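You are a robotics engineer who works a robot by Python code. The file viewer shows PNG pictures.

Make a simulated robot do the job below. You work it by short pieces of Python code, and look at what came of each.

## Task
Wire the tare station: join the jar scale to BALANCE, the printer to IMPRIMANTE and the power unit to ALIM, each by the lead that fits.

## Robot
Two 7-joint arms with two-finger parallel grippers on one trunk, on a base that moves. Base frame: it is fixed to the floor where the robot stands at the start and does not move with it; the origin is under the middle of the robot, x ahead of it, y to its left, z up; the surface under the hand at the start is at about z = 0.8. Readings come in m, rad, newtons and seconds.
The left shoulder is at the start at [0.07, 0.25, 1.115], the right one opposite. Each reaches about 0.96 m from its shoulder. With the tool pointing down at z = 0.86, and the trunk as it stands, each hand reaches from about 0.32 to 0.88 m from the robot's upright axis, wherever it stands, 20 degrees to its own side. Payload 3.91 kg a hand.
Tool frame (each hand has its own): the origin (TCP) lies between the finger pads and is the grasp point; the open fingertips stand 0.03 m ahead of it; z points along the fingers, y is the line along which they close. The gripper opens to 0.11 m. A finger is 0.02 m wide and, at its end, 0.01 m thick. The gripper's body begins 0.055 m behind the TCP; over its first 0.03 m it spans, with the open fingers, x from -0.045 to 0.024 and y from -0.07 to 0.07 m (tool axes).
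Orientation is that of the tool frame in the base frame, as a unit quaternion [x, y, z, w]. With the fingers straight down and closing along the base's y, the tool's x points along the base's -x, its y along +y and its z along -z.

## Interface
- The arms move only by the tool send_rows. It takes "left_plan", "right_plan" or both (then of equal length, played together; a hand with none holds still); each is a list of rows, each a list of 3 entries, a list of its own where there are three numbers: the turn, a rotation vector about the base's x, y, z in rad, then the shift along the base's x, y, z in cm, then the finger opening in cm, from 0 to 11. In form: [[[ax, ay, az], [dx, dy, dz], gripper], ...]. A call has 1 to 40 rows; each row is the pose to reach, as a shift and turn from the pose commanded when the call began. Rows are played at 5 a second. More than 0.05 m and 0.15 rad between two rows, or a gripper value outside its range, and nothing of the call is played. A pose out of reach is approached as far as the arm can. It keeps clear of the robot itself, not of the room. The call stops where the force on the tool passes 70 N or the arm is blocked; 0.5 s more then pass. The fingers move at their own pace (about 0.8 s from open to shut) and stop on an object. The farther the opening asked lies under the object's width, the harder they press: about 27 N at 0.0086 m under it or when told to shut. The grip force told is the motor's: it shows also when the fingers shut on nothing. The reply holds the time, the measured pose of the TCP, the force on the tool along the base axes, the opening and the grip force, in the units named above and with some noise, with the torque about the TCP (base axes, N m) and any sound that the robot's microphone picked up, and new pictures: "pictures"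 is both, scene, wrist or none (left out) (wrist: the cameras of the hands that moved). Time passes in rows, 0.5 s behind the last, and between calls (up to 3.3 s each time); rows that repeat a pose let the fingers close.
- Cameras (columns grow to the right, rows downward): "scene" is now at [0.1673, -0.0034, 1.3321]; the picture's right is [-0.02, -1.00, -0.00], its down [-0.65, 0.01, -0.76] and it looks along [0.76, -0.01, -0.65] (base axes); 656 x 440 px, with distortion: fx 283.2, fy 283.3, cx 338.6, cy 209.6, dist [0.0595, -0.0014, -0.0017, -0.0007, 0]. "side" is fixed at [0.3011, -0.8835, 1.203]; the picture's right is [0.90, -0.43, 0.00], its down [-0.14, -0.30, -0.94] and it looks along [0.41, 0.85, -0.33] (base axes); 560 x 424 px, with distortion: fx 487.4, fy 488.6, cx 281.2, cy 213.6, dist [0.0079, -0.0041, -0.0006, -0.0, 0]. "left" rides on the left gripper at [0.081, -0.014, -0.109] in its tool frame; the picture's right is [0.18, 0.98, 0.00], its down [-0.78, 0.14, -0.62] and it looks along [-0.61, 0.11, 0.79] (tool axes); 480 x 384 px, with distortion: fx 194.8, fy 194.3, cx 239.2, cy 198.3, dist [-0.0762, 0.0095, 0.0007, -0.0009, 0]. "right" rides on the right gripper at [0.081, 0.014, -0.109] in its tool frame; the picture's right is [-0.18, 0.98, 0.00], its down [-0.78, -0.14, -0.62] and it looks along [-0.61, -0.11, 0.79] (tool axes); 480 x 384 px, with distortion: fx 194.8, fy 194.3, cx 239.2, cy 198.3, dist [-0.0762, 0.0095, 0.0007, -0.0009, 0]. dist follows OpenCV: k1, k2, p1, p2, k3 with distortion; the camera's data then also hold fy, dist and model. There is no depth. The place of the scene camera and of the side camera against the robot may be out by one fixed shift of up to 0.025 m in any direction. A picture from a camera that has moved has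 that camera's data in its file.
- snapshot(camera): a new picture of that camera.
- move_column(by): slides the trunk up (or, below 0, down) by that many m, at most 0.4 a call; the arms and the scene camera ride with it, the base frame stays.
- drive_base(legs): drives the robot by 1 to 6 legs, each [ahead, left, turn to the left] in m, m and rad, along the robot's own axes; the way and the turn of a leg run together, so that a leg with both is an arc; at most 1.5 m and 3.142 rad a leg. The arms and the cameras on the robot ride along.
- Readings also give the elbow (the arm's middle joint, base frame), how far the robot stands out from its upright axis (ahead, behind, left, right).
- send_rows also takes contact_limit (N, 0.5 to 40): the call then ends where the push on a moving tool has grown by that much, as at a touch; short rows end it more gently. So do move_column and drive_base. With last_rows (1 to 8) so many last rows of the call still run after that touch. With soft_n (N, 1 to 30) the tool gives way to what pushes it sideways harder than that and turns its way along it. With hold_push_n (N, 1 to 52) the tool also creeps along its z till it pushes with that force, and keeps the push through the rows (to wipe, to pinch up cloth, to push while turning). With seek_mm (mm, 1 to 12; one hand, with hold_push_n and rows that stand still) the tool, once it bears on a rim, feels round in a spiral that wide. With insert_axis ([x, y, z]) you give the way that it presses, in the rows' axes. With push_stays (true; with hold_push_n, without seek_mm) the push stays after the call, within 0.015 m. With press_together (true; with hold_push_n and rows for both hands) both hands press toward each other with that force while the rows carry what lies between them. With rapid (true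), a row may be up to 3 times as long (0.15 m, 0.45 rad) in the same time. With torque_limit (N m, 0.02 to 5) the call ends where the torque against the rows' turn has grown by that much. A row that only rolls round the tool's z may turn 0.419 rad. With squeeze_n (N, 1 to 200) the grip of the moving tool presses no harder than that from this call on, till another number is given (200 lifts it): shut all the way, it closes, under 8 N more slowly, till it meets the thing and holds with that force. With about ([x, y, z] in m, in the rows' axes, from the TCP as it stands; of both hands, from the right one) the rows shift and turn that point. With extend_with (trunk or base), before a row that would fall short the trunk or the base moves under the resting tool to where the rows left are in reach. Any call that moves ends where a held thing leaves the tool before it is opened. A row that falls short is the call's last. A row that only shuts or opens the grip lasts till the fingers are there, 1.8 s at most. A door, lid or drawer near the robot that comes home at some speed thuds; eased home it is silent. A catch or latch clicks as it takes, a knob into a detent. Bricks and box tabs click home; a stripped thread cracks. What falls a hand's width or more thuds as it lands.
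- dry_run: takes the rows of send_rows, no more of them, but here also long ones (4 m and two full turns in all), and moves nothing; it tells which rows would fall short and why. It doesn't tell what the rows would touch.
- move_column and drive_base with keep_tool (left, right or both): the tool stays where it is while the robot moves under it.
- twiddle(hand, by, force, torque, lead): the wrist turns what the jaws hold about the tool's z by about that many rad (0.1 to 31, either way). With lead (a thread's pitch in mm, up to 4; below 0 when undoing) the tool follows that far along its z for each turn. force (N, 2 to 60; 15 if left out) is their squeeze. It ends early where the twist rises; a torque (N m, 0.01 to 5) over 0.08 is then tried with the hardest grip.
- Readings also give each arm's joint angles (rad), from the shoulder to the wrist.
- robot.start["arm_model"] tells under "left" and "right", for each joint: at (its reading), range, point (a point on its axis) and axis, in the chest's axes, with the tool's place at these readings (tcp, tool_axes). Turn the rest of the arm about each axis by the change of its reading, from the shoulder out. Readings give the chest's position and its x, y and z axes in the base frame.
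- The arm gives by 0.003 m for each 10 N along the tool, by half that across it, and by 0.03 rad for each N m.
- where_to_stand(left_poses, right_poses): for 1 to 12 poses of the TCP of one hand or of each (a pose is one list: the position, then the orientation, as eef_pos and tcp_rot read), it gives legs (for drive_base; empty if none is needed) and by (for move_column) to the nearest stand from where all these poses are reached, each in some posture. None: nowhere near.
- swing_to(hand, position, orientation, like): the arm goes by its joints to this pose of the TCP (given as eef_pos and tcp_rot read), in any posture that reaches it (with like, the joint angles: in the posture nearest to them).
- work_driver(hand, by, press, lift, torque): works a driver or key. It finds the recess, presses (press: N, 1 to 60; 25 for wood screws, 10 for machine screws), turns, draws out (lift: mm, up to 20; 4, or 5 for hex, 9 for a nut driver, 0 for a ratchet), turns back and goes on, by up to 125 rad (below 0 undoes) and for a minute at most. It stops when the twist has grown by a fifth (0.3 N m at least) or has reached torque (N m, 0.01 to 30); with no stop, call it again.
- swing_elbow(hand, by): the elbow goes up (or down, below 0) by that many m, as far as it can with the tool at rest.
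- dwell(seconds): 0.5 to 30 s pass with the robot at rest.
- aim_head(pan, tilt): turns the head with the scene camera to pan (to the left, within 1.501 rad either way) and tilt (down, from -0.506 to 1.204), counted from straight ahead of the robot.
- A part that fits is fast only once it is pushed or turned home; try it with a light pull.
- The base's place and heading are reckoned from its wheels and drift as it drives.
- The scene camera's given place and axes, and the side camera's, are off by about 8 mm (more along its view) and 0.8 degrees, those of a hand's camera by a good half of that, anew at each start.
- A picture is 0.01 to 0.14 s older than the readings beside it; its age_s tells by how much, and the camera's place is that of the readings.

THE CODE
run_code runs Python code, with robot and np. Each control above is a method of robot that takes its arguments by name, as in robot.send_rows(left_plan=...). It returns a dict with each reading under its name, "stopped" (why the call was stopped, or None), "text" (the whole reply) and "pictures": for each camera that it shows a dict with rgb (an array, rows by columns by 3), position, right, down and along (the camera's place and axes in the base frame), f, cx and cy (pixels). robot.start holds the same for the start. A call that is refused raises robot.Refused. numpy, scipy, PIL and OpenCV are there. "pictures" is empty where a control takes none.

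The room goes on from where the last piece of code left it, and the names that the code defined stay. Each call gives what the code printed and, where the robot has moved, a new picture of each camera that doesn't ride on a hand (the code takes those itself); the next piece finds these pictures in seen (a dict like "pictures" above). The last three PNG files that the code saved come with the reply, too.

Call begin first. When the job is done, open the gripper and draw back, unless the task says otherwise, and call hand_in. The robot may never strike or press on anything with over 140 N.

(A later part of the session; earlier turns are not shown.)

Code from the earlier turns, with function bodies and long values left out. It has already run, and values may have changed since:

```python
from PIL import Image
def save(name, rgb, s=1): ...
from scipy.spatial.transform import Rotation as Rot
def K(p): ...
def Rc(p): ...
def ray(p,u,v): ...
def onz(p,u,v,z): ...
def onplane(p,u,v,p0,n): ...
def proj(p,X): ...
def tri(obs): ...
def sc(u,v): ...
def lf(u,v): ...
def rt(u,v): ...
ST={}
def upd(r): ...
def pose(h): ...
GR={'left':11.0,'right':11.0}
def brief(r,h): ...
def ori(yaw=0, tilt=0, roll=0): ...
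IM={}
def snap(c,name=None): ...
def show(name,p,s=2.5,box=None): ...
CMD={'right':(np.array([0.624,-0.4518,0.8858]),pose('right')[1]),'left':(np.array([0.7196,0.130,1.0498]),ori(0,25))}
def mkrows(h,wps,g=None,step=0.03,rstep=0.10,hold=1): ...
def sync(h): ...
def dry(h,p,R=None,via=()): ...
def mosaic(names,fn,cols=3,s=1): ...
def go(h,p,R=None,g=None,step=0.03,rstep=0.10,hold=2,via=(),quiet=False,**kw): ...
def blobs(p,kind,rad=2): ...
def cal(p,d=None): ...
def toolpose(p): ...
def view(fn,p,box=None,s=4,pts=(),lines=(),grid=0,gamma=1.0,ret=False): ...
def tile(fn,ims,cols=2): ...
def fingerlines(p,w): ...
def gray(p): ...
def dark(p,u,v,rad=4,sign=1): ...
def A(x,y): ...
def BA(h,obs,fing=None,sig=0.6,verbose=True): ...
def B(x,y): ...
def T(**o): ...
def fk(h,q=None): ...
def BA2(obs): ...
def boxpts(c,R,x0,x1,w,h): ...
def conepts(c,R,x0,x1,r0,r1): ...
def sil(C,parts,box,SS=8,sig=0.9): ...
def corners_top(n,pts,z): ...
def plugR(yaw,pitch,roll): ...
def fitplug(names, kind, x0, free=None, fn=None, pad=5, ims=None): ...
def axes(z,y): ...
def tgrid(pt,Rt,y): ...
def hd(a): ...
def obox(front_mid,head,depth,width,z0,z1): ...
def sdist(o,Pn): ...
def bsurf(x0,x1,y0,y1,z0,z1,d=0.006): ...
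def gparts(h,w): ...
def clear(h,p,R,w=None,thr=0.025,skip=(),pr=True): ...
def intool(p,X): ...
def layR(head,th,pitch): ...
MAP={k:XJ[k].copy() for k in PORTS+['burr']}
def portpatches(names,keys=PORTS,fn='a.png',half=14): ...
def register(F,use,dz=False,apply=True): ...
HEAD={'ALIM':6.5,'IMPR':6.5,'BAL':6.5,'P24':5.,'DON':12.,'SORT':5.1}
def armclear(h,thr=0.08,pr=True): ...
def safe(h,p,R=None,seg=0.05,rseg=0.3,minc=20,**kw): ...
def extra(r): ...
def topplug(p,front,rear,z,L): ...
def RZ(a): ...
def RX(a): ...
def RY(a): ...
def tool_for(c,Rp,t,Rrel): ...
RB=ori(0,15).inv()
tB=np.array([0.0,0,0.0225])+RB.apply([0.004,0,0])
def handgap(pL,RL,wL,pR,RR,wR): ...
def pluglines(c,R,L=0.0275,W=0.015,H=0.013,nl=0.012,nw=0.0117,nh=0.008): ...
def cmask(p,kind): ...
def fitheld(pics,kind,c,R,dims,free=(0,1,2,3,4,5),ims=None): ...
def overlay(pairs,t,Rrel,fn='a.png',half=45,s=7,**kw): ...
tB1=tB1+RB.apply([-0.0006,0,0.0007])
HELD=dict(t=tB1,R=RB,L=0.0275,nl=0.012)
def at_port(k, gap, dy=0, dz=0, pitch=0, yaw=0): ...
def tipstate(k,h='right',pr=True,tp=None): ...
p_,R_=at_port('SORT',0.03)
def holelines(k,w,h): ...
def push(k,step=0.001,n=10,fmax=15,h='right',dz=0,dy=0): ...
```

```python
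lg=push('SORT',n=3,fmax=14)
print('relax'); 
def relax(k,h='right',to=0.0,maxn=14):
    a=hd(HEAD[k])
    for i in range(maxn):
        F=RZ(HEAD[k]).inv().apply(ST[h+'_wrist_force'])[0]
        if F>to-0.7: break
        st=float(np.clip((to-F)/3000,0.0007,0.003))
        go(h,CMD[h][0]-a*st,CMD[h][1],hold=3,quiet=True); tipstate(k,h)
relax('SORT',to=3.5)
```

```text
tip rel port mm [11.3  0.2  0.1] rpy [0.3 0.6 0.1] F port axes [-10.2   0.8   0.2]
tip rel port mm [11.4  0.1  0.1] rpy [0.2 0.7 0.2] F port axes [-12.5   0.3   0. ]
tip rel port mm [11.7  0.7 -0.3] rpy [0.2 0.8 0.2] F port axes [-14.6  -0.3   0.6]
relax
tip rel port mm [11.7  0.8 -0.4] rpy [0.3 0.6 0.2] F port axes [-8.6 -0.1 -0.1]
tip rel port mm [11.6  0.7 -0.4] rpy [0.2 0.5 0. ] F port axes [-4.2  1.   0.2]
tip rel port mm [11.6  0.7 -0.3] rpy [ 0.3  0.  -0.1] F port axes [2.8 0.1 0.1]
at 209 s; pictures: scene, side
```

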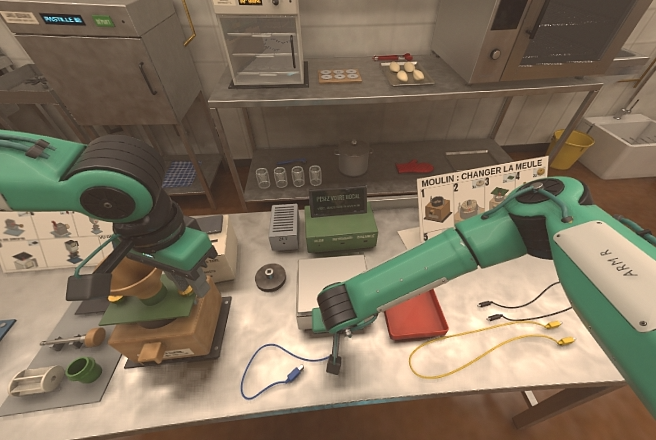

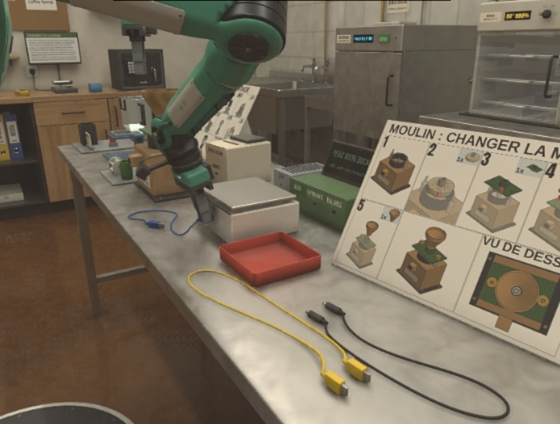

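```python
go('right',CMD['right'][0]+0.0015*hd(HEAD['SORT']),CMD['right'][1],hold=2); tipstate('SORT')
go('right',*CMD['right'],g=2.8,hold=1)
p0,R0=CMD['right']
go('right',p0+R0.apply([0,0,-0.05]),R0,step=0.012,hold=2)
snap('right','j0')
go('right',[0.565,0.11,0.95],ori(0,0),hold=4); snap('right','j1')
view('a.png',IM['j0'],(150,60,330,220),6,gamma=0.7,grid=20)
view('b.png',IM['j1'],(120,0,480,240),4,grid=20)
```

```text
right pos [0.584  0.1059 0.863 ] err mm [ 0.4  0.4 -0.1] deg [ 0.  -0.1 -0.1] F [1.5, 1.1, 0.4] T [0.01, -0.01, 0.02] w 0.015 gf 27.6 el [0.5777, -0.2131, 1.2415] q [ 1.35  0.23 -2.15  1.82 -2.29  1.09 -1.31]
tip rel port mm [11.6  0.7 -0.3] rpy [ 0.3  0.  -0.1] F port axes [1.6 1.  0.4]
right pos [0.5839 0.1058 0.8633] err mm [0.3 0.3 0.2] deg [-0.1 -0.1 -0. ] F [-0.4, 0.1, 0.3] T [0.0, -0.01, 0.01] w 0.0277 gf 0.0 el [0.5768, -0.2124, 1.2446] q [ 1.35  0.23 -2.15  1.82 -2.29  1.09 -1.31]
right pos [0.5712 0.1034 0.9132] err mm [ 0.3 -0.8  1.8] deg [ 0.  -0.1 -0.1] F [0.3, -0.1, -0.4] T [0.0, -0.01, -0.01] w 0.0277 gf 0.1 el [0.5788, -0.2232, 1.2724] q [ 1.42  0.26 -2.11  1.94 -2.24  1.16 -1.29]
right pos [0.5637 0.1096 0.9512] err mm [-1.3 -0.4  1.2] deg [-0.1 -0.7  0. ] F [0.8, 0.9, -0.1] T [-0.04, -0.01, 0.02] w 0.0277 gf 0.1 el [0.5822, -0.2291, 1.2947] q [ 1.47  0.28 -2.    1.89 -1.84  1.18 -1.44]
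at 214 s; pictures: scene, side, a.png, b.png
```

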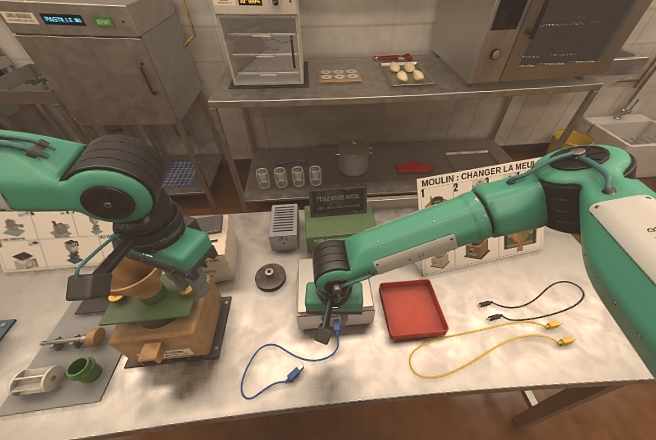

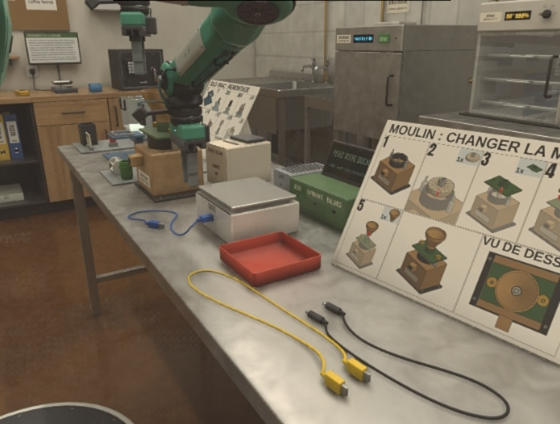

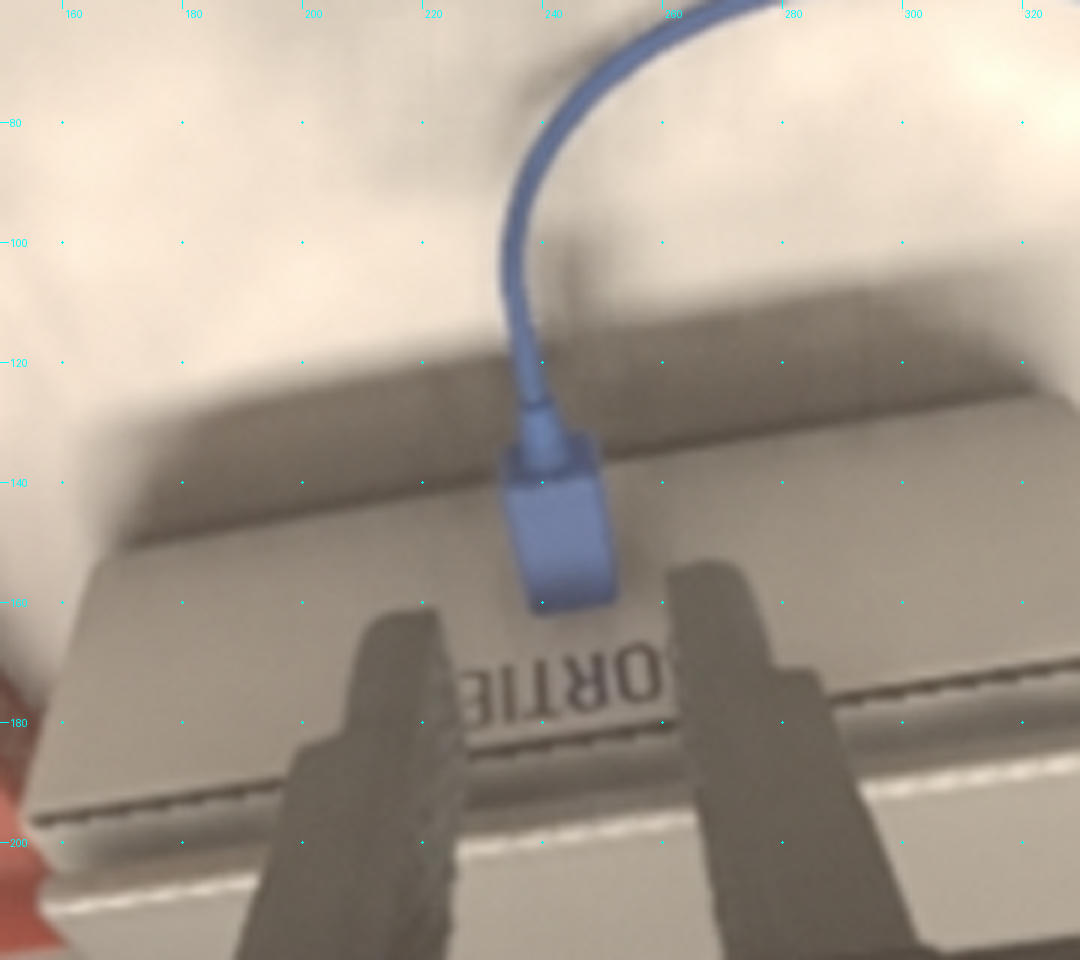

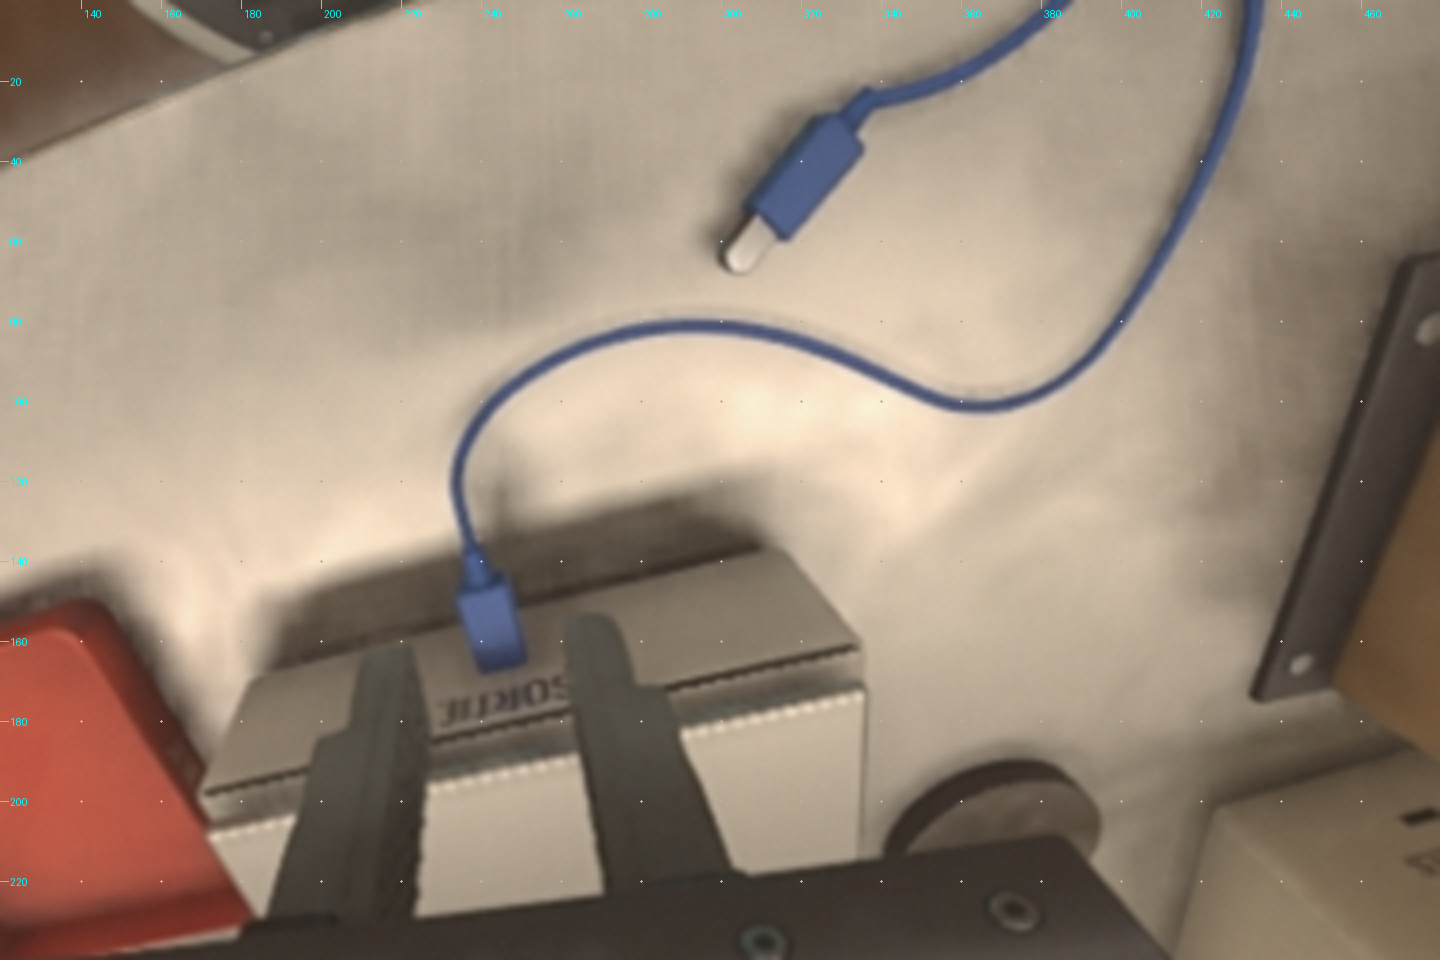

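```python
c,hg=topplug(IM['j1'],(311.5,55.5),(330.5,32),0.815,0.0275)
go('right',[0.60,-0.12,1.08],ori(0,10,10)); armclear('right')
Rg=ori(hg,0); pg=np.array([c[0],c[1],0.833])+0.0255*hd(hg); clear('left',pg,Rg,0.024)
safe('left',pg+[0,0,0.12],Rg,seg=0.1,minc=25)
safe('left',pg+[0,0,0.03],Rg,seg=0.05,minc=25)
p=snap('left','t14'); view('a.png',p,(160,60,320,200),6,grid=20,lines=fingerlines(p,0.024))
```

```text
len 0.026154159801643765
centre [0.4943 0.2043 0.815 ] head -46.34577790950465
right pos [ 0.5999 -0.1224  1.0797] err mm [-0.1 -2.4 -0.3] deg [-0.1 -0.3 -0.3] F [1.3, 0.0, 0.2] T [0.01, -0.01, 0.0] w 0.0277 gf 0.1 el [0.4079, -0.4739, 1.3711] q [ 1.77  1.05 -2.02  2.23 -1.79  1.07 -1.88]
arm right []
clear [(3, 'fing', 'table'), (24, 'rail', 'scale')]
left pos [0.5138 0.1878 0.9523] err mm [ 1.9  1.9 -0.7] deg [-0.   0.5  0.2] F [0.1, -0.1, -0.4] T [0.02, 0.02, 0.01] w 0.0242 gf 0.0 el [0.5616, 0.5033, 1.3303] q [ 1.57  0.4  -2.17  2.11  1.24 -1.06  0.98]
arm left []
left pos [0.5143 0.1867 0.8628] err mm [ 2.4  0.8 -0.2] deg [ 0.2  0.5 -0.3] F [0.7, 0.2, 0.1] T [0.04, 0.01, 0.0] w 0.0242 gf 0.0 el [0.557, 0.4902, 1.2614] q [ 1.38  0.36 -2.22  1.95  1.08 -1.    0.96]
arm left [(61, 'fore', 'funnel'), (61, 'fore2', 'funnel')]
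at 223 s; pictures: scene, side, a.png
```

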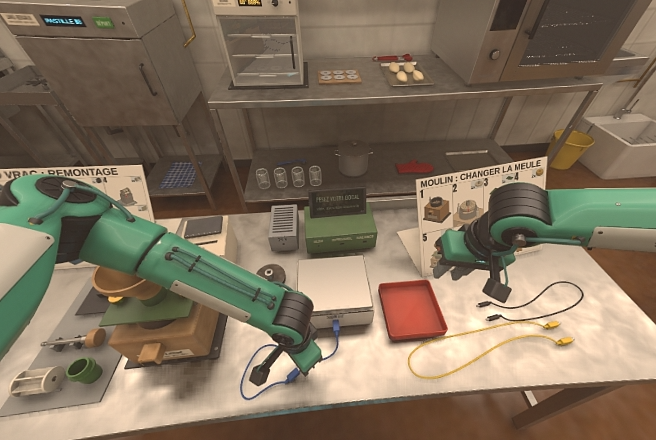

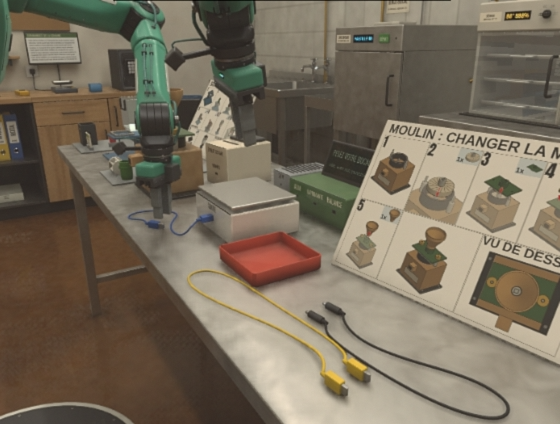

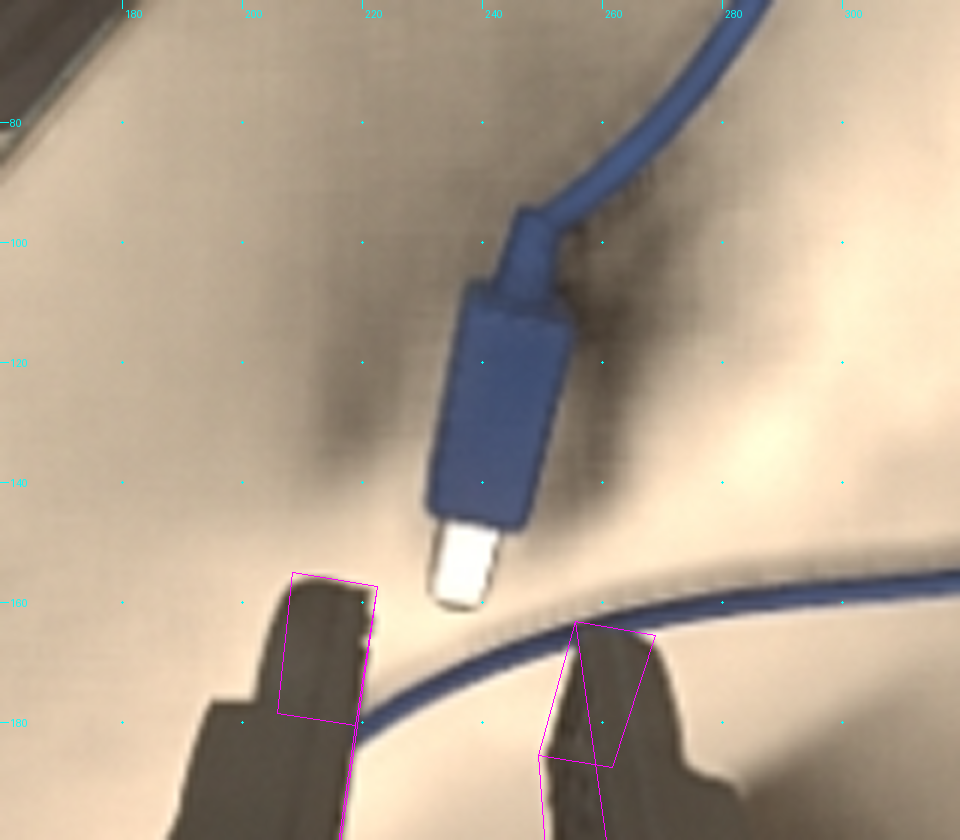

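```python
p=IM['t14']; c,hg=topplug(p,(239,146.8),(246.5,111.5),0.815,0.0275); f=onz(cal(p),239,146.8,0.815)
Rg=ori(hg,0); pg=f-[0,0,0.0075]-Rg.apply([0.0118,0,0.0245])
for uv in [(222,180),(240,170),(255,165),(270,161.5),(290,158.5)]: print((Rg.inv().apply(onz(cal(p),*uv,0.802)-pg)*1000).round(1))
print(pg)
```

```text
len 0.026869811563485037
centre [0.4959 0.2043 0.815 ] head -46.830068561057175
[-29.4  -8.2  30. ]
[-15.5   6.3  30. ]
[-7.8 18.5 30. ]
[-1.7 30.7 30. ]
[ 4.8 47.2 30. ]
[0.5132 0.1859 0.832 ]
at 223 s; pictures: none, as the robot has not moved
```

```python
pg[2]=0.8355
go('left',pg+[0,0,0.012],Rg,g=2.0,hold=1); armclear('left')
go('left',pg,Rg,step=0.006,hold=1); armclear('left')
e=pose('left')[0]-pg
go('left',pg,Rg,g=0.0,hold=1); armclear('left')
p=snap('left','t15')
go('left',pg+[0,0,0.05],Rg,step=0.02,hold=1); armclear('left')
p2=snap('left','t16')
tile('a.png',[view(None,q,(180,60,300,200),5,grid=20,ret=True) for q in(p,p2)])
pt,Rt=toolpose(IM['t15']); cP=f-0.0137*hd(hg)-[0,0,0.0075]; RP=RZ(hg)*RX(90)
tA=Rt.inv().apply(cP-pt); print(tA*1000); tA[1]=0; RA=Rt.inv()*RP
```

```text
left pos [0.5152 0.1882 0.8461] err mm [ 2.   2.3 -1.4] deg [0.2 0.8 0.2] F [-0.2, 0.1, 0.1] T [0.0, -0.01, 0.0] w 0.0203 gf 0.1 el [0.5567, 0.4893, 1.2518] q [ 1.35  0.36 -2.23  1.91  1.07 -0.99  0.95]
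arm left [(50, 'fore', 'funnel'), (50, 'fore2', 'funnel')]
left pos [0.5141 0.1877 0.8346] err mm [ 0.9  1.8 -0.9] deg [0.2 0.7 0.2] F [0.0, 0.3, -0.6] T [-0.01, -0.01, -0.01] w 0.0203 gf 0.1 el [0.5494, 0.4966, 1.2297] q [ 1.3   0.37 -2.19  1.89  1.04 -1.02  0.93]
arm left [(34, 'fore', 'funnel'), (35, 'fore2', 'funnel'), (71, 'upper', 'funnel')]
left pos [0.5139 0.1876 0.8347] err mm [ 0.7  1.7 -0.8] deg [ 0.1  0.5 -0.2] F [0.0, -0.3, 1.4] T [0.03, 0.01, -0.02] w 0.007 gf 20.8 el [0.5504, 0.4932, 1.2315] q [ 1.3   0.37 -2.19  1.89  1.03 -1.01  0.93]
arm left [(34, 'fore', 'funnel'), (35, 'fore2', 'funnel'), (71, 'upper', 'funnel')]
left pos [0.5134 0.1883 0.8843] err mm [ 0.2  2.4 -1.2] deg [ 0.1  0.5 -0.2] F [-0.1, 0.9, 0.6] T [0.01, 0.03, -0.03] w 0.007 gf 20.7 el [0.5541, 0.5101, 1.2606] q [ 1.37  0.41 -2.15  2.    1.09 -1.08  0.93]
arm left [(62, 'fore', 'funnel'), (62, 'fore2', 'funnel')]
[27.0123 -0.1235 27.0441]
at 227 s; pictures: scene, side, a.png
```

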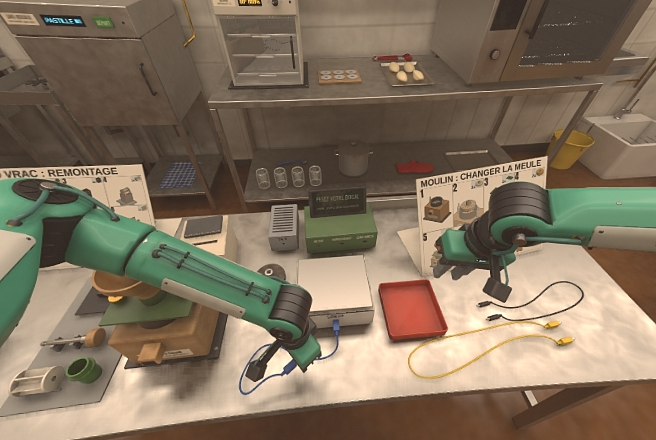

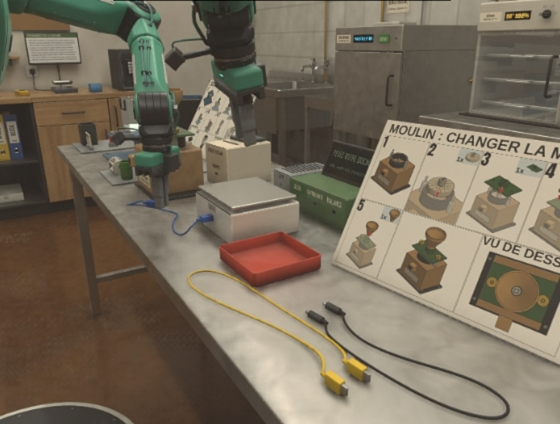

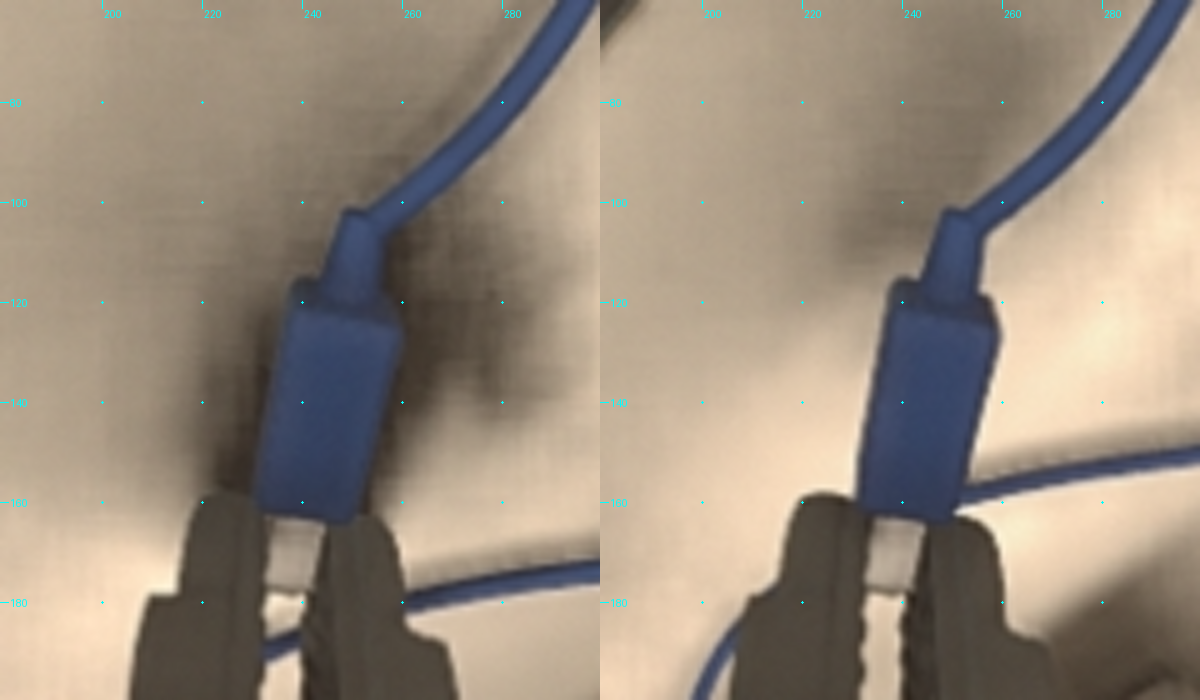

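```python
def present(cH,RH,minc=22):
    pA,RAt=tool_for(cH,RH,tA,RA); clear('left',pA,RAt,0.007); safe('left',pA,RAt,minc=minc); return pA,RAt
def look_plug(tag,kind,dims,RH,tB,RB,back=0.04,nose=None):
    ptA,RtA=pose('left'); cN=ptA+RtA.apply(tA)
    pB,RBt=tool_for(cN,RH,tB,RB); zB=RBt.apply([0,0,1.]); handgap(ptA,RtA,0.007,pB,RBt,GR['right']/100); clear('right',pB,RBt)
    rr=dry('right',pB,RBt,via=[(pB-0.11*zB,RBt)])
    assert 'every row' in rr['text']
    go('right',pB-0.11*zB,RBt); armclear('right')
    go('right',pB-back*zB,RBt,hold=4); armclear('right')
    p=snap('right',tag); q=snap('left',tag+'L')
    ptA,RtA=toolpose(q); cN=ptA+RtA.apply(tA); RN=RtA*RA; ims=[]
    c1,R1_=fitheld([tag,tag+'L'],kind,cN,RN,dims,ims=ims)
    print('d in plug frame',RN.inv().apply(c1-cN)*1000,np.degrees((RN.inv()*R1_).as_rotvec()))
    return c1,R1_,ims
safe('left',[0.52,0.14,0.96],ori(-25,0,-15),minc=25)
cH=np.array([0.585,0.06,0.97]); RH=RX(42)
pA,RAt=present(cH,RH)
c1,R1_,ims=look_plug('h6','b',(0.0275,0.015,0.013),RH,tB,RB)
tile('a.png',[i.resize((600,600),Image.LANCZOS) for i in ims])
```

```text
left pos [0.522  0.1412 0.9598] err mm [ 2.   1.2 -0.2] deg [-0.2  0.1 -0.2] F [-0.1, -0.1, -1.4] T [0.0, 0.0, -0.01] w 0.007 gf 21.3 el [0.5426, 0.5358, 1.2692] q [ 1.4   0.49 -1.95  2.04  1.32 -1.    1.14]
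arm left []
clear []
left pos [0.612  0.0823 0.9872] err mm [-0.1  2.2 -0.7] deg [-0.2 -0.1  0. ] F [-0.9, -0.5, -0.3] T [-0.02, 0.0, -0.01] w 0.007 gf 21.3 el [0.5048, 0.5662, 1.206] q [ 1.18  0.59 -1.7   1.85  1.51 -0.54  1.09]
arm left [(27, 'fore2', 'funnel'), (31, 'fore', 'funnel'), (63, 'upper', 'funnel')]
hands [(9, 'fing', 'fing'), (18, 'rail', 'rail'), (31, 'rail', 'hous'), (32, 'hous', 'rail'), (35, 'hous', 'hous')]
clear []
every row is in reach
right pos [ 0.5469 -0.0249  1.0663] err mm [ 0.3 -1.4  1.9] deg [ 0.  -0.1 -0.2] F [-0.6, 0.0, 0.3] T [-0.01, -0.01, 0.0] w 0.0277 gf 0.0 el [0.3939, -0.4886, 1.3113] q [ 1.46  1.1  -1.93  2.37 -2.15  0.53 -1.57]
arm right []
right pos [0.5654 0.0186 1.0156] err mm [ 0.7 -3.1  1.4] deg [ 0.1 -0.1 -0.2] F [0.0, -0.7, 0.3] T [-0.01, 0.06, 0.01] w 0.0277 gf 0.1 el [0.4394, -0.4505, 1.27] q [ 1.31  0.94 -1.88  2.25 -2.36  0.54 -1.41]
arm right []
c [0.5881 0.0613 0.9709] ypr [ 0.7 -1.1 44.4] LWH [27.5 15.  13. ] rms 0.1
d in plug frame [ 1.4276 -0.4152  0.0137] [ 2.7874 -0.4075  1.1173]
at 236 s; pictures: scene, side, a.png
```

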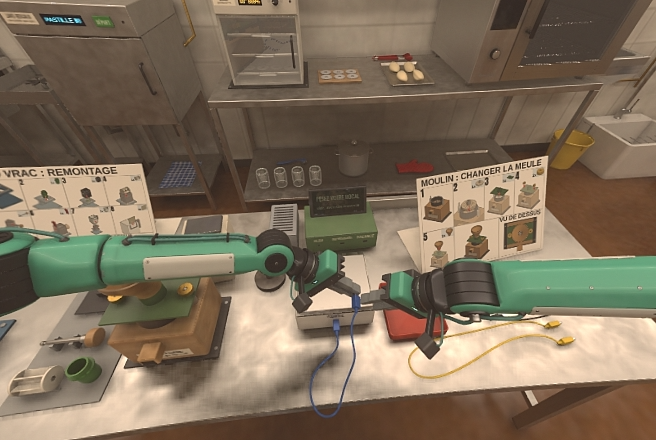

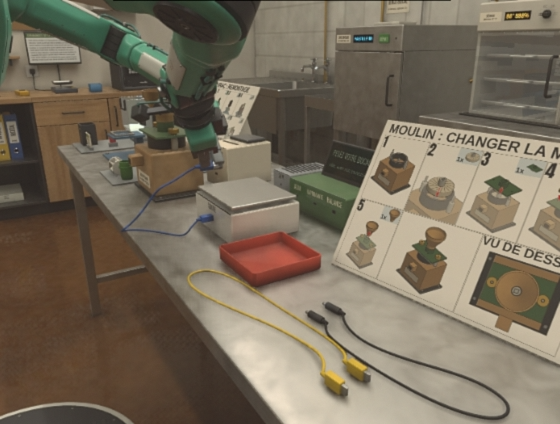

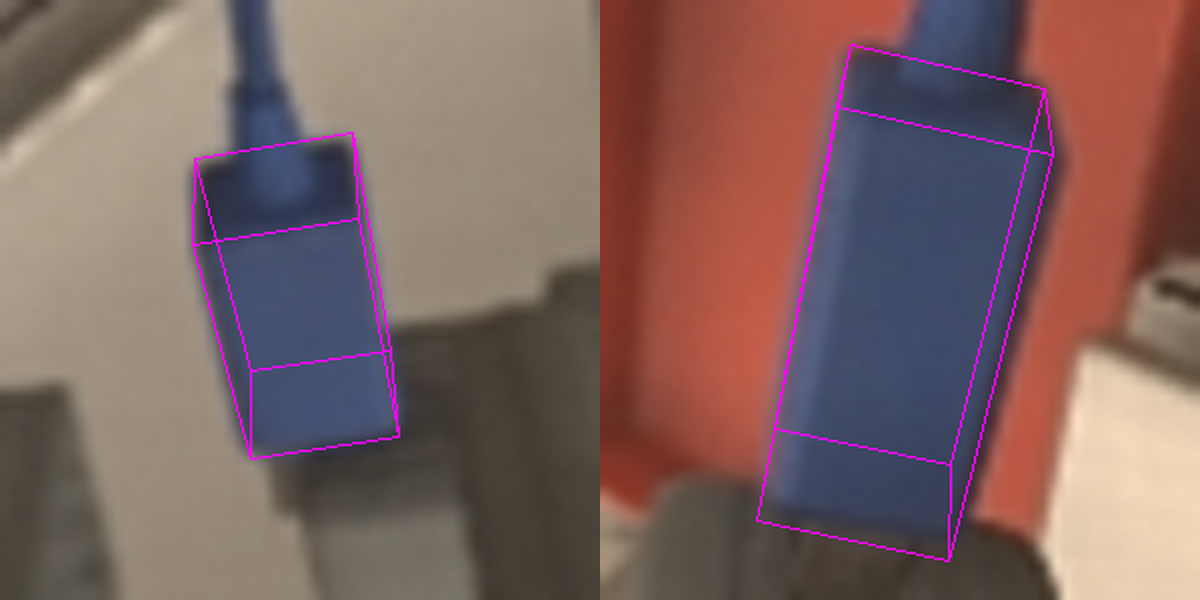

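```python
def fine(h,p,R,tol=0.0008,n=2,**kw):
    r=go(h,p,R,quiet=True,hold=3,**kw)
    for i in range(n):
        if r['stopped']: break
        pm,Rm=pose(h); e=pm-p; er=(Rm*R.inv()).as_rotvec()
        if np.linalg.norm(e)<tol: break
        CMD[h]=(CMD[h][0]+0.7*e,Rot.from_rotvec(0.5*er)*CMD[h][1]); r=go(h,p,R,quiet=True,hold=2,**kw)
    print(h,'fine err',((pose(h)[0]-p)*1000).round(1),np.degrees((pose(h)[1]*R.inv()).as_rotvec()).round(1),'F',r[h+'_wrist_force'])
    return r
def take(tag,c1,RH,tB,RB,openL=2.4,back=0.022):
    pB,RBt=tool_for(c1,RH,tB,RB); zB=RBt.apply([0,0,1.]); a=RH.apply([1.,0,0])
    fine('right',pB-0.014*zB,RBt,step=0.01)
    r=go('right',pB,RBt,step=0.004,hold=2,contact_limit=3); assert not r['stopped']
    r=go('right',pB,RBt,g=0.0,hold=3); print('left F',r['left_wrist_force'],r['left_width'])
    assert r['right_width']>0.008
    snap('right',tag+'a')
    go('left',*CMD['left'],g=openL,hold=1); armclear('left')
    go('right',pB-back*a,RBt,step=0.008,hold=3); snap('right',tag+'b'); snap('left',tag+'bL')
    pt,Rt=toolpose(IM[tag+'a']); t=Rt.inv().apply(c1-pt); print('plug in B',t*1000); t[1]=0
    return t,pB,RBt
tB=np.array([0.0,0,0.0225])+RB.apply([0.005,0,0])
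tB2,pB,RBt=take('h7',c1,RH,tB,RB)
overlay([('h7b','h7b'),('h7bL','h7b')],tB2,RB)
```

```text
right fine err [2.  0.8 0.5] [-0.  -0.2 -0.1] F [0.6, -0.5, -0.1]
right pos [0.576  0.0466 0.9885] err mm [-1.3 -0.2  1.5] deg [-0.  -0.2 -0.1] F [0.1, 0.1, 0.0] T [0.03, -0.01, 0.01] w 0.0277 gf 0.0 el [0.4604, -0.4204, 1.2425] q [ 1.23  0.84 -1.85  2.16 -2.42  0.55 -1.37]
right pos [0.5773 0.0471 0.989 ] err mm [-0.   0.3  2. ] deg [ 0.1 -0.1 -0.2] F [-0.2, 0.2, -1.2] T [0.01, -0.01, -0.02] w 0.0151 gf 27.4 el [0.4609, -0.424, 1.246] q [ 1.23  0.84 -1.85  2.16 -2.42  0.55 -1.37]
left F [0.1, 1.4, 0.8] 0.007
left pos [0.6113 0.0815 0.9869] err mm [-0.8  1.4 -1. ] deg [-0.2 -0.1  0. ] F [0.3, -0.3, 0.9] T [0.01, 0.0, 0.0] w 0.0238 gf 0.1 el [0.5057, 0.567, 1.2059] q [ 1.18  0.59 -1.7   1.85  1.51 -0.54  1.09]
arm left [(26, 'fore2', 'funnel'), (31, 'fore', 'funnel'), (62, 'upper', 'funnel')]
right pos [0.5561 0.047  0.9861] err mm [ 0.8  0.2 -0.9] deg [ 0.1 -0.1 -0.2] F [0.4, 0.8, -0.4] T [0.0, -0.02, 0.0] w 0.015 gf 26.9 el [0.4536, -0.4206, 1.2384] q [ 1.2   0.85 -1.84  2.21 -2.5   0.58 -1.31]
plug in B [-3.1954 -1.3816 26.7678]
at 244 s; pictures: scene, side, a.png
```

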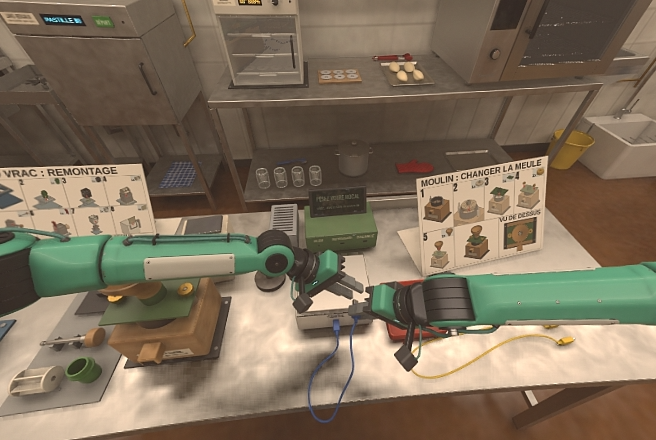

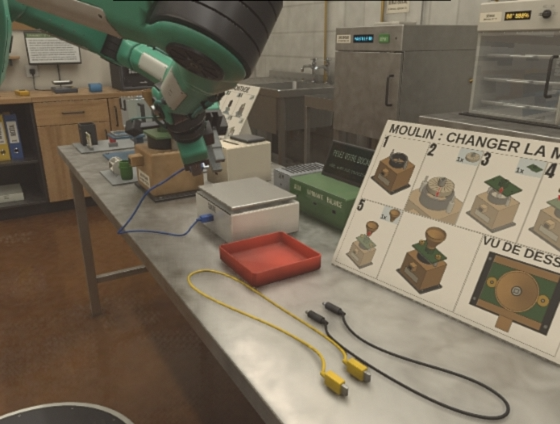

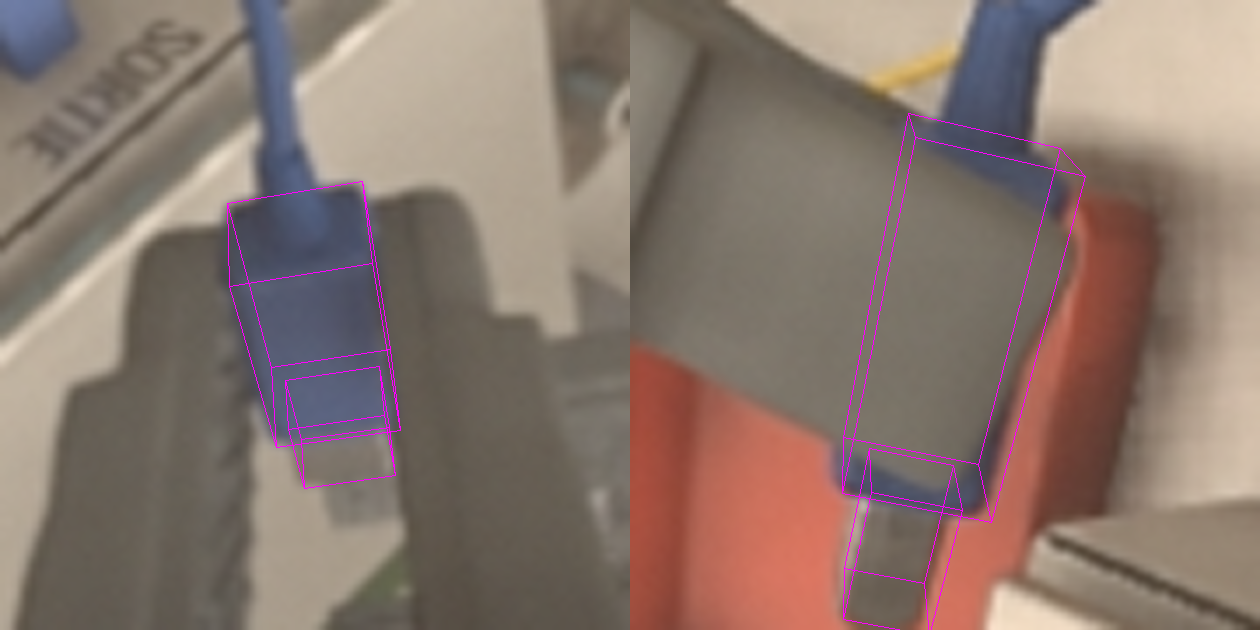

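```python
HELD=dict(t=tB2+RB.apply([-0.0006,0,0.0007]),R=RB,L=0.0275,nl=0.012)
safe('left',[0.60,0.17,1.10],ori(0,0,-35),minc=22)
safe('left',[0.52,0.33,1.17],ori(-20,0,0),minc=25,seg=0.08)
MAP['BAL'][2]=0.8405
for g_ in(0.02,-0.012): clear('right',*at_port('BAL',g_),0.015)
def plugto(c,head,pitch=0,roll=0): return tool_for(c,RZ(head)*RY(pitch)*RX(roll),HELD['t'],HELD['R'])
w1=plugto([0.57,-0.04,0.90],-10); w2=plugto([0.70,-0.035,0.885],0); w3=plugto([0.80,-0.015,0.875],6)
for w in(w1,w2,w3): clear('right',*w,0.015)
go('right',*w1,step=0.02,rstep=0.07); armclear('right')
go('right',*w2,step=0.015); armclear('right')
```

```text
left pos [0.6021 0.1714 1.101 ] err mm [2.1 1.4 1. ] deg [-0.3  0.  -0.3] F [0.3, 0.3, -1.0] T [-0.03, -0.02, 0.02] w 0.0238 gf 0.0 el [0.4824, 0.6299, 1.3044] q [ 1.46  0.78 -1.68  2.08  1.6  -0.86  1.22]
arm left []
left pos [0.5201 0.3315 1.1689] err mm [ 0.1  1.5 -1.1] deg [-0.1  0.4 -0.2] F [0.3, 0.3, -0.3] T [-0.01, 0.01, -0.01] w 0.0238 gf 0.1 el [0.4153, 0.6892, 1.3901] q [ 1.76  1.   -1.74  2.37  1.64 -1.49  1.  ]
arm left []
clear [(8, 'fing', 'scale'), (22, 'rail', 'scale')]
clear [(6, 'fing', 'term')]
clear []
clear []
clear [(19, 'fing', 'scale')]
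right pos [ 0.5603 -0.0365  0.9253] err mm [-0.4  1.9  1. ] deg [-0.3 -0.3  0. ] F [-0.5, -0.6, -0.2] T [0.0, 0.0, 0.03] w 0.015 gf 26.7 el [0.5051, -0.3663, 1.253] q [ 1.3   0.66 -2.    2.13 -2.38  1.28 -1.26]
arm right []
right pos [ 0.6908 -0.0324  0.9097] err mm [0.2 2.6 0.4] deg [-0.3 -0.1 -0.3] F [0.2, -0.3, 0.3] T [0.02, -0.03, 0.03] w 0.015 gf 26.6 el [0.5328, -0.3431, 1.2654] q [ 1.35  0.59 -1.97  1.76 -2.17  1.06 -1.7 ]
arm right []
at 257 s; pictures: scene, side
```

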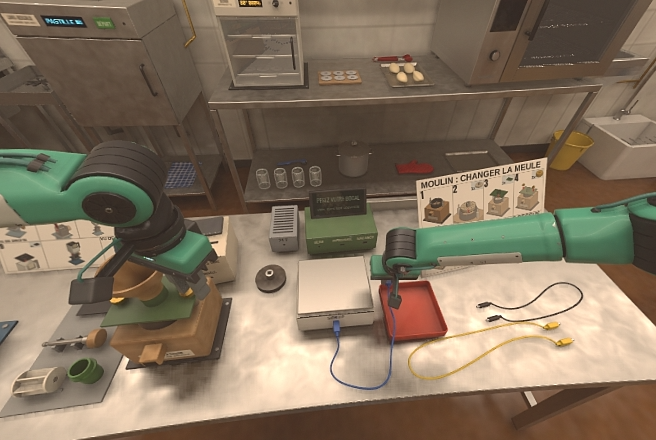

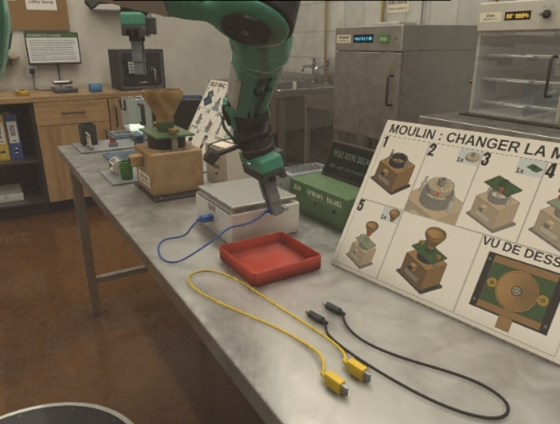

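```python
r=go('right',*w3,step=0.01,contact_limit=5); armclear('right'); assert not r['stopped']
pv,Rv=at_port('BAL',0.014,dy=-0.008,dz=0.012); clear('right',pv,Rv,0.015)
r=go('right',pv,Rv,step=0.008,contact_limit=5); assert not r['stopped']; snap('right','k0')
fine('right',*at_port('BAL',0.013),step=0.006); tipstate('BAL'); armclear('right'); snap('right','k1')
tile('a.png',[view(None,IM[n],(200,140,290,240),7,ret=True,lines=holelines('BAL',0.013,0.0093),gamma=0.6,grid=10) for n in('k0','k1')])
```

```text
right pos [ 0.7919 -0.0147  0.8992] err mm [ 1.3  1.3 -0.1] deg [ 0.  -0.1  0. ] F [-0.2, 0.0, -0.4] T [0.01, 0.02, 0.03] w 0.015 gf 26.4 el [0.5533, -0.2909, 1.2607] q [ 1.35  0.44 -1.94  1.4  -1.97  0.94 -2.07]
arm right [(49, 'fore2', 'poster')]
clear [(18, 'fing', 'scale')]
right pos [0.8205 0.0011 0.8774] err mm [-0.5  1.2  0.6] deg [-0.1 -0.2 -0. ] F [-1.2, -0.2, 0.3] T [0.03, 0.0, 0.0] w 0.015 gf 27.3 el [0.5635, -0.2575, 1.2447] q [ 1.31  0.35 -1.92  1.22 -1.92  0.91 -2.17]
right fine err [ 0.2  2.1 -0.7] [-0.1 -0.2 -0. ] F [0.0, 0.4, 1.3]
tip rel port mm [-12.5   2.   -0.6] rpy [-0.2 -0.2 -0. ] F port axes [0.  0.4 1.3]
arm right [(37, 'fore2', 'poster')]
at 266 s; pictures: scene, side, a.png
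```

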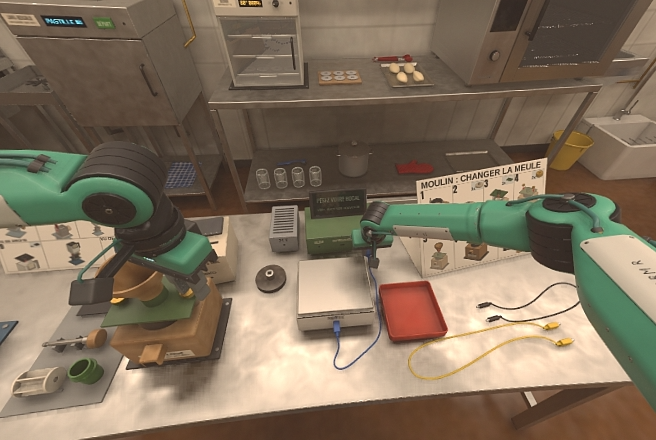

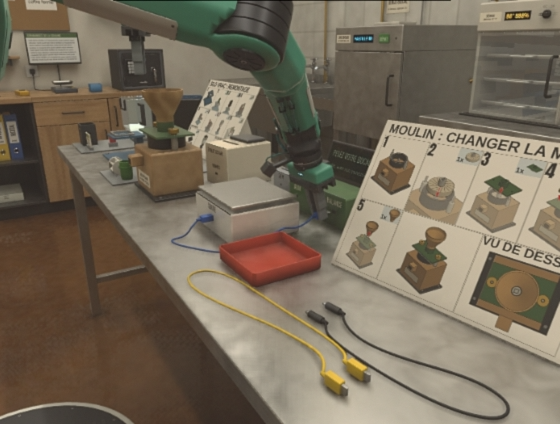

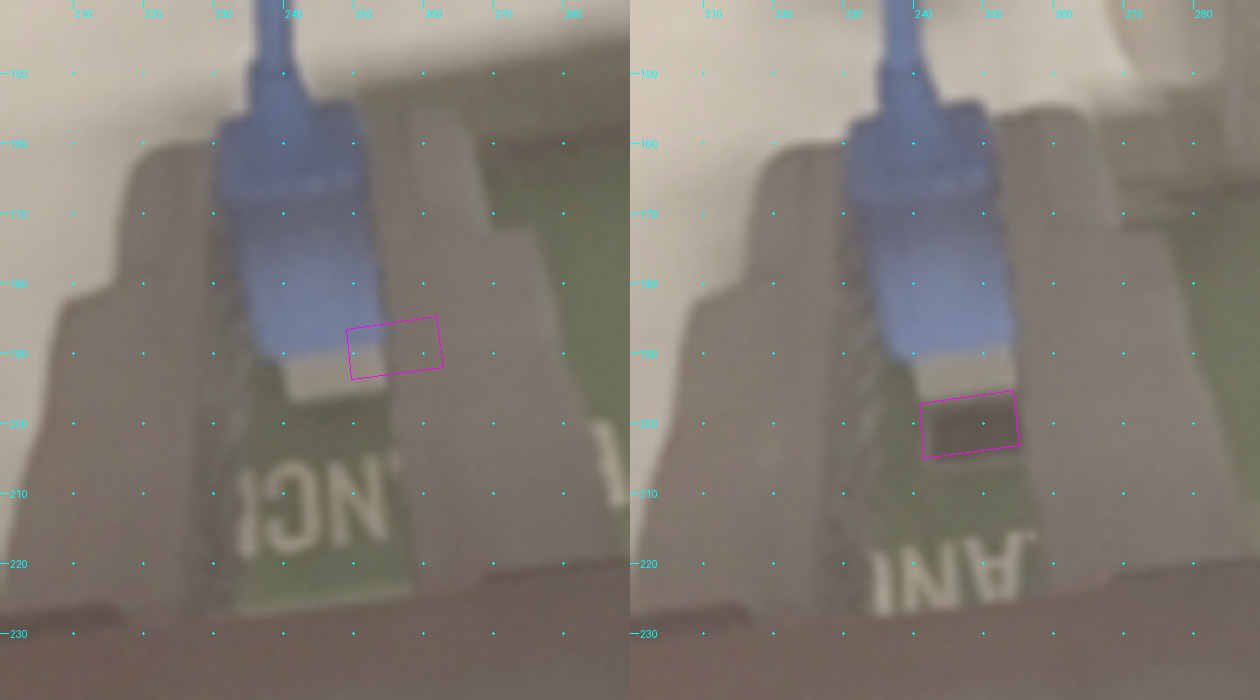

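```python
MAP['BAL']+=RZ(HEAD['BAL']).apply([0,0.0015,0.0005])
fine('right',*at_port('BAL',0.003),step=0.003); tipstate('BAL'); snap('right','k2')
r=go('right',CMD['right'][0]+0.017*hd(HEAD['BAL']),CMD['right'][1],step=0.001,hold=2,contact_limit=6); tipstate('BAL'); armclear('right')
snap('right','k3')
tile('a.png',[view(None,IM[n],(200,140,290,240),7,ret=True,lines=holelines('BAL',0.013,0.0093),gamma=0.6,grid=10) for n in('k2','k3')])
```

```text
right fine err [-1.  -0.3 -0.3] [-0.1 -0.2 -0. ] F [1.1, -0.6, 0.3]
tip rel port mm [-3.9 -0.3 -0.2] rpy [-0.2 -0.2 -0. ] F port axes [ 1.  -0.7  0.3]
RESYNC stopped in row 15 (right hand): the force on the tool changed by as much as was asked; the commanded pose now lies on the row's line, as far along as the tool got [-0.0064 -0.0009 -0.0006] [-0.0028  0.0147 -0.0062]
right pos [0.8413 0.0116 0.8647] err mm [-6.4 -0.9 -0.6] deg [-0.2  0.8 -0.4] F [-1.5, -0.7, -0.7] T [-0.05, 0.09, -0.04] w 0.015 gf 26.7 el [0.567, -0.2276, 1.2277] q [ 1.28  0.28 -1.9   1.08 -1.86  0.91 -2.26]
  >> stopped in row 15 (right hand): the force on the tool changed by as much as was asked; the commanded pose now lies on the row's line, as far along as the tool got
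tip rel port mm [ 7.1 -0.4 -1.1] rpy [-0.1  0.9 -0.4] F port axes [-1.6 -0.5 -0.7]
arm right [(34, 'fore2', 'poster')]
at 273 s; pictures: scene, side, a.png
```

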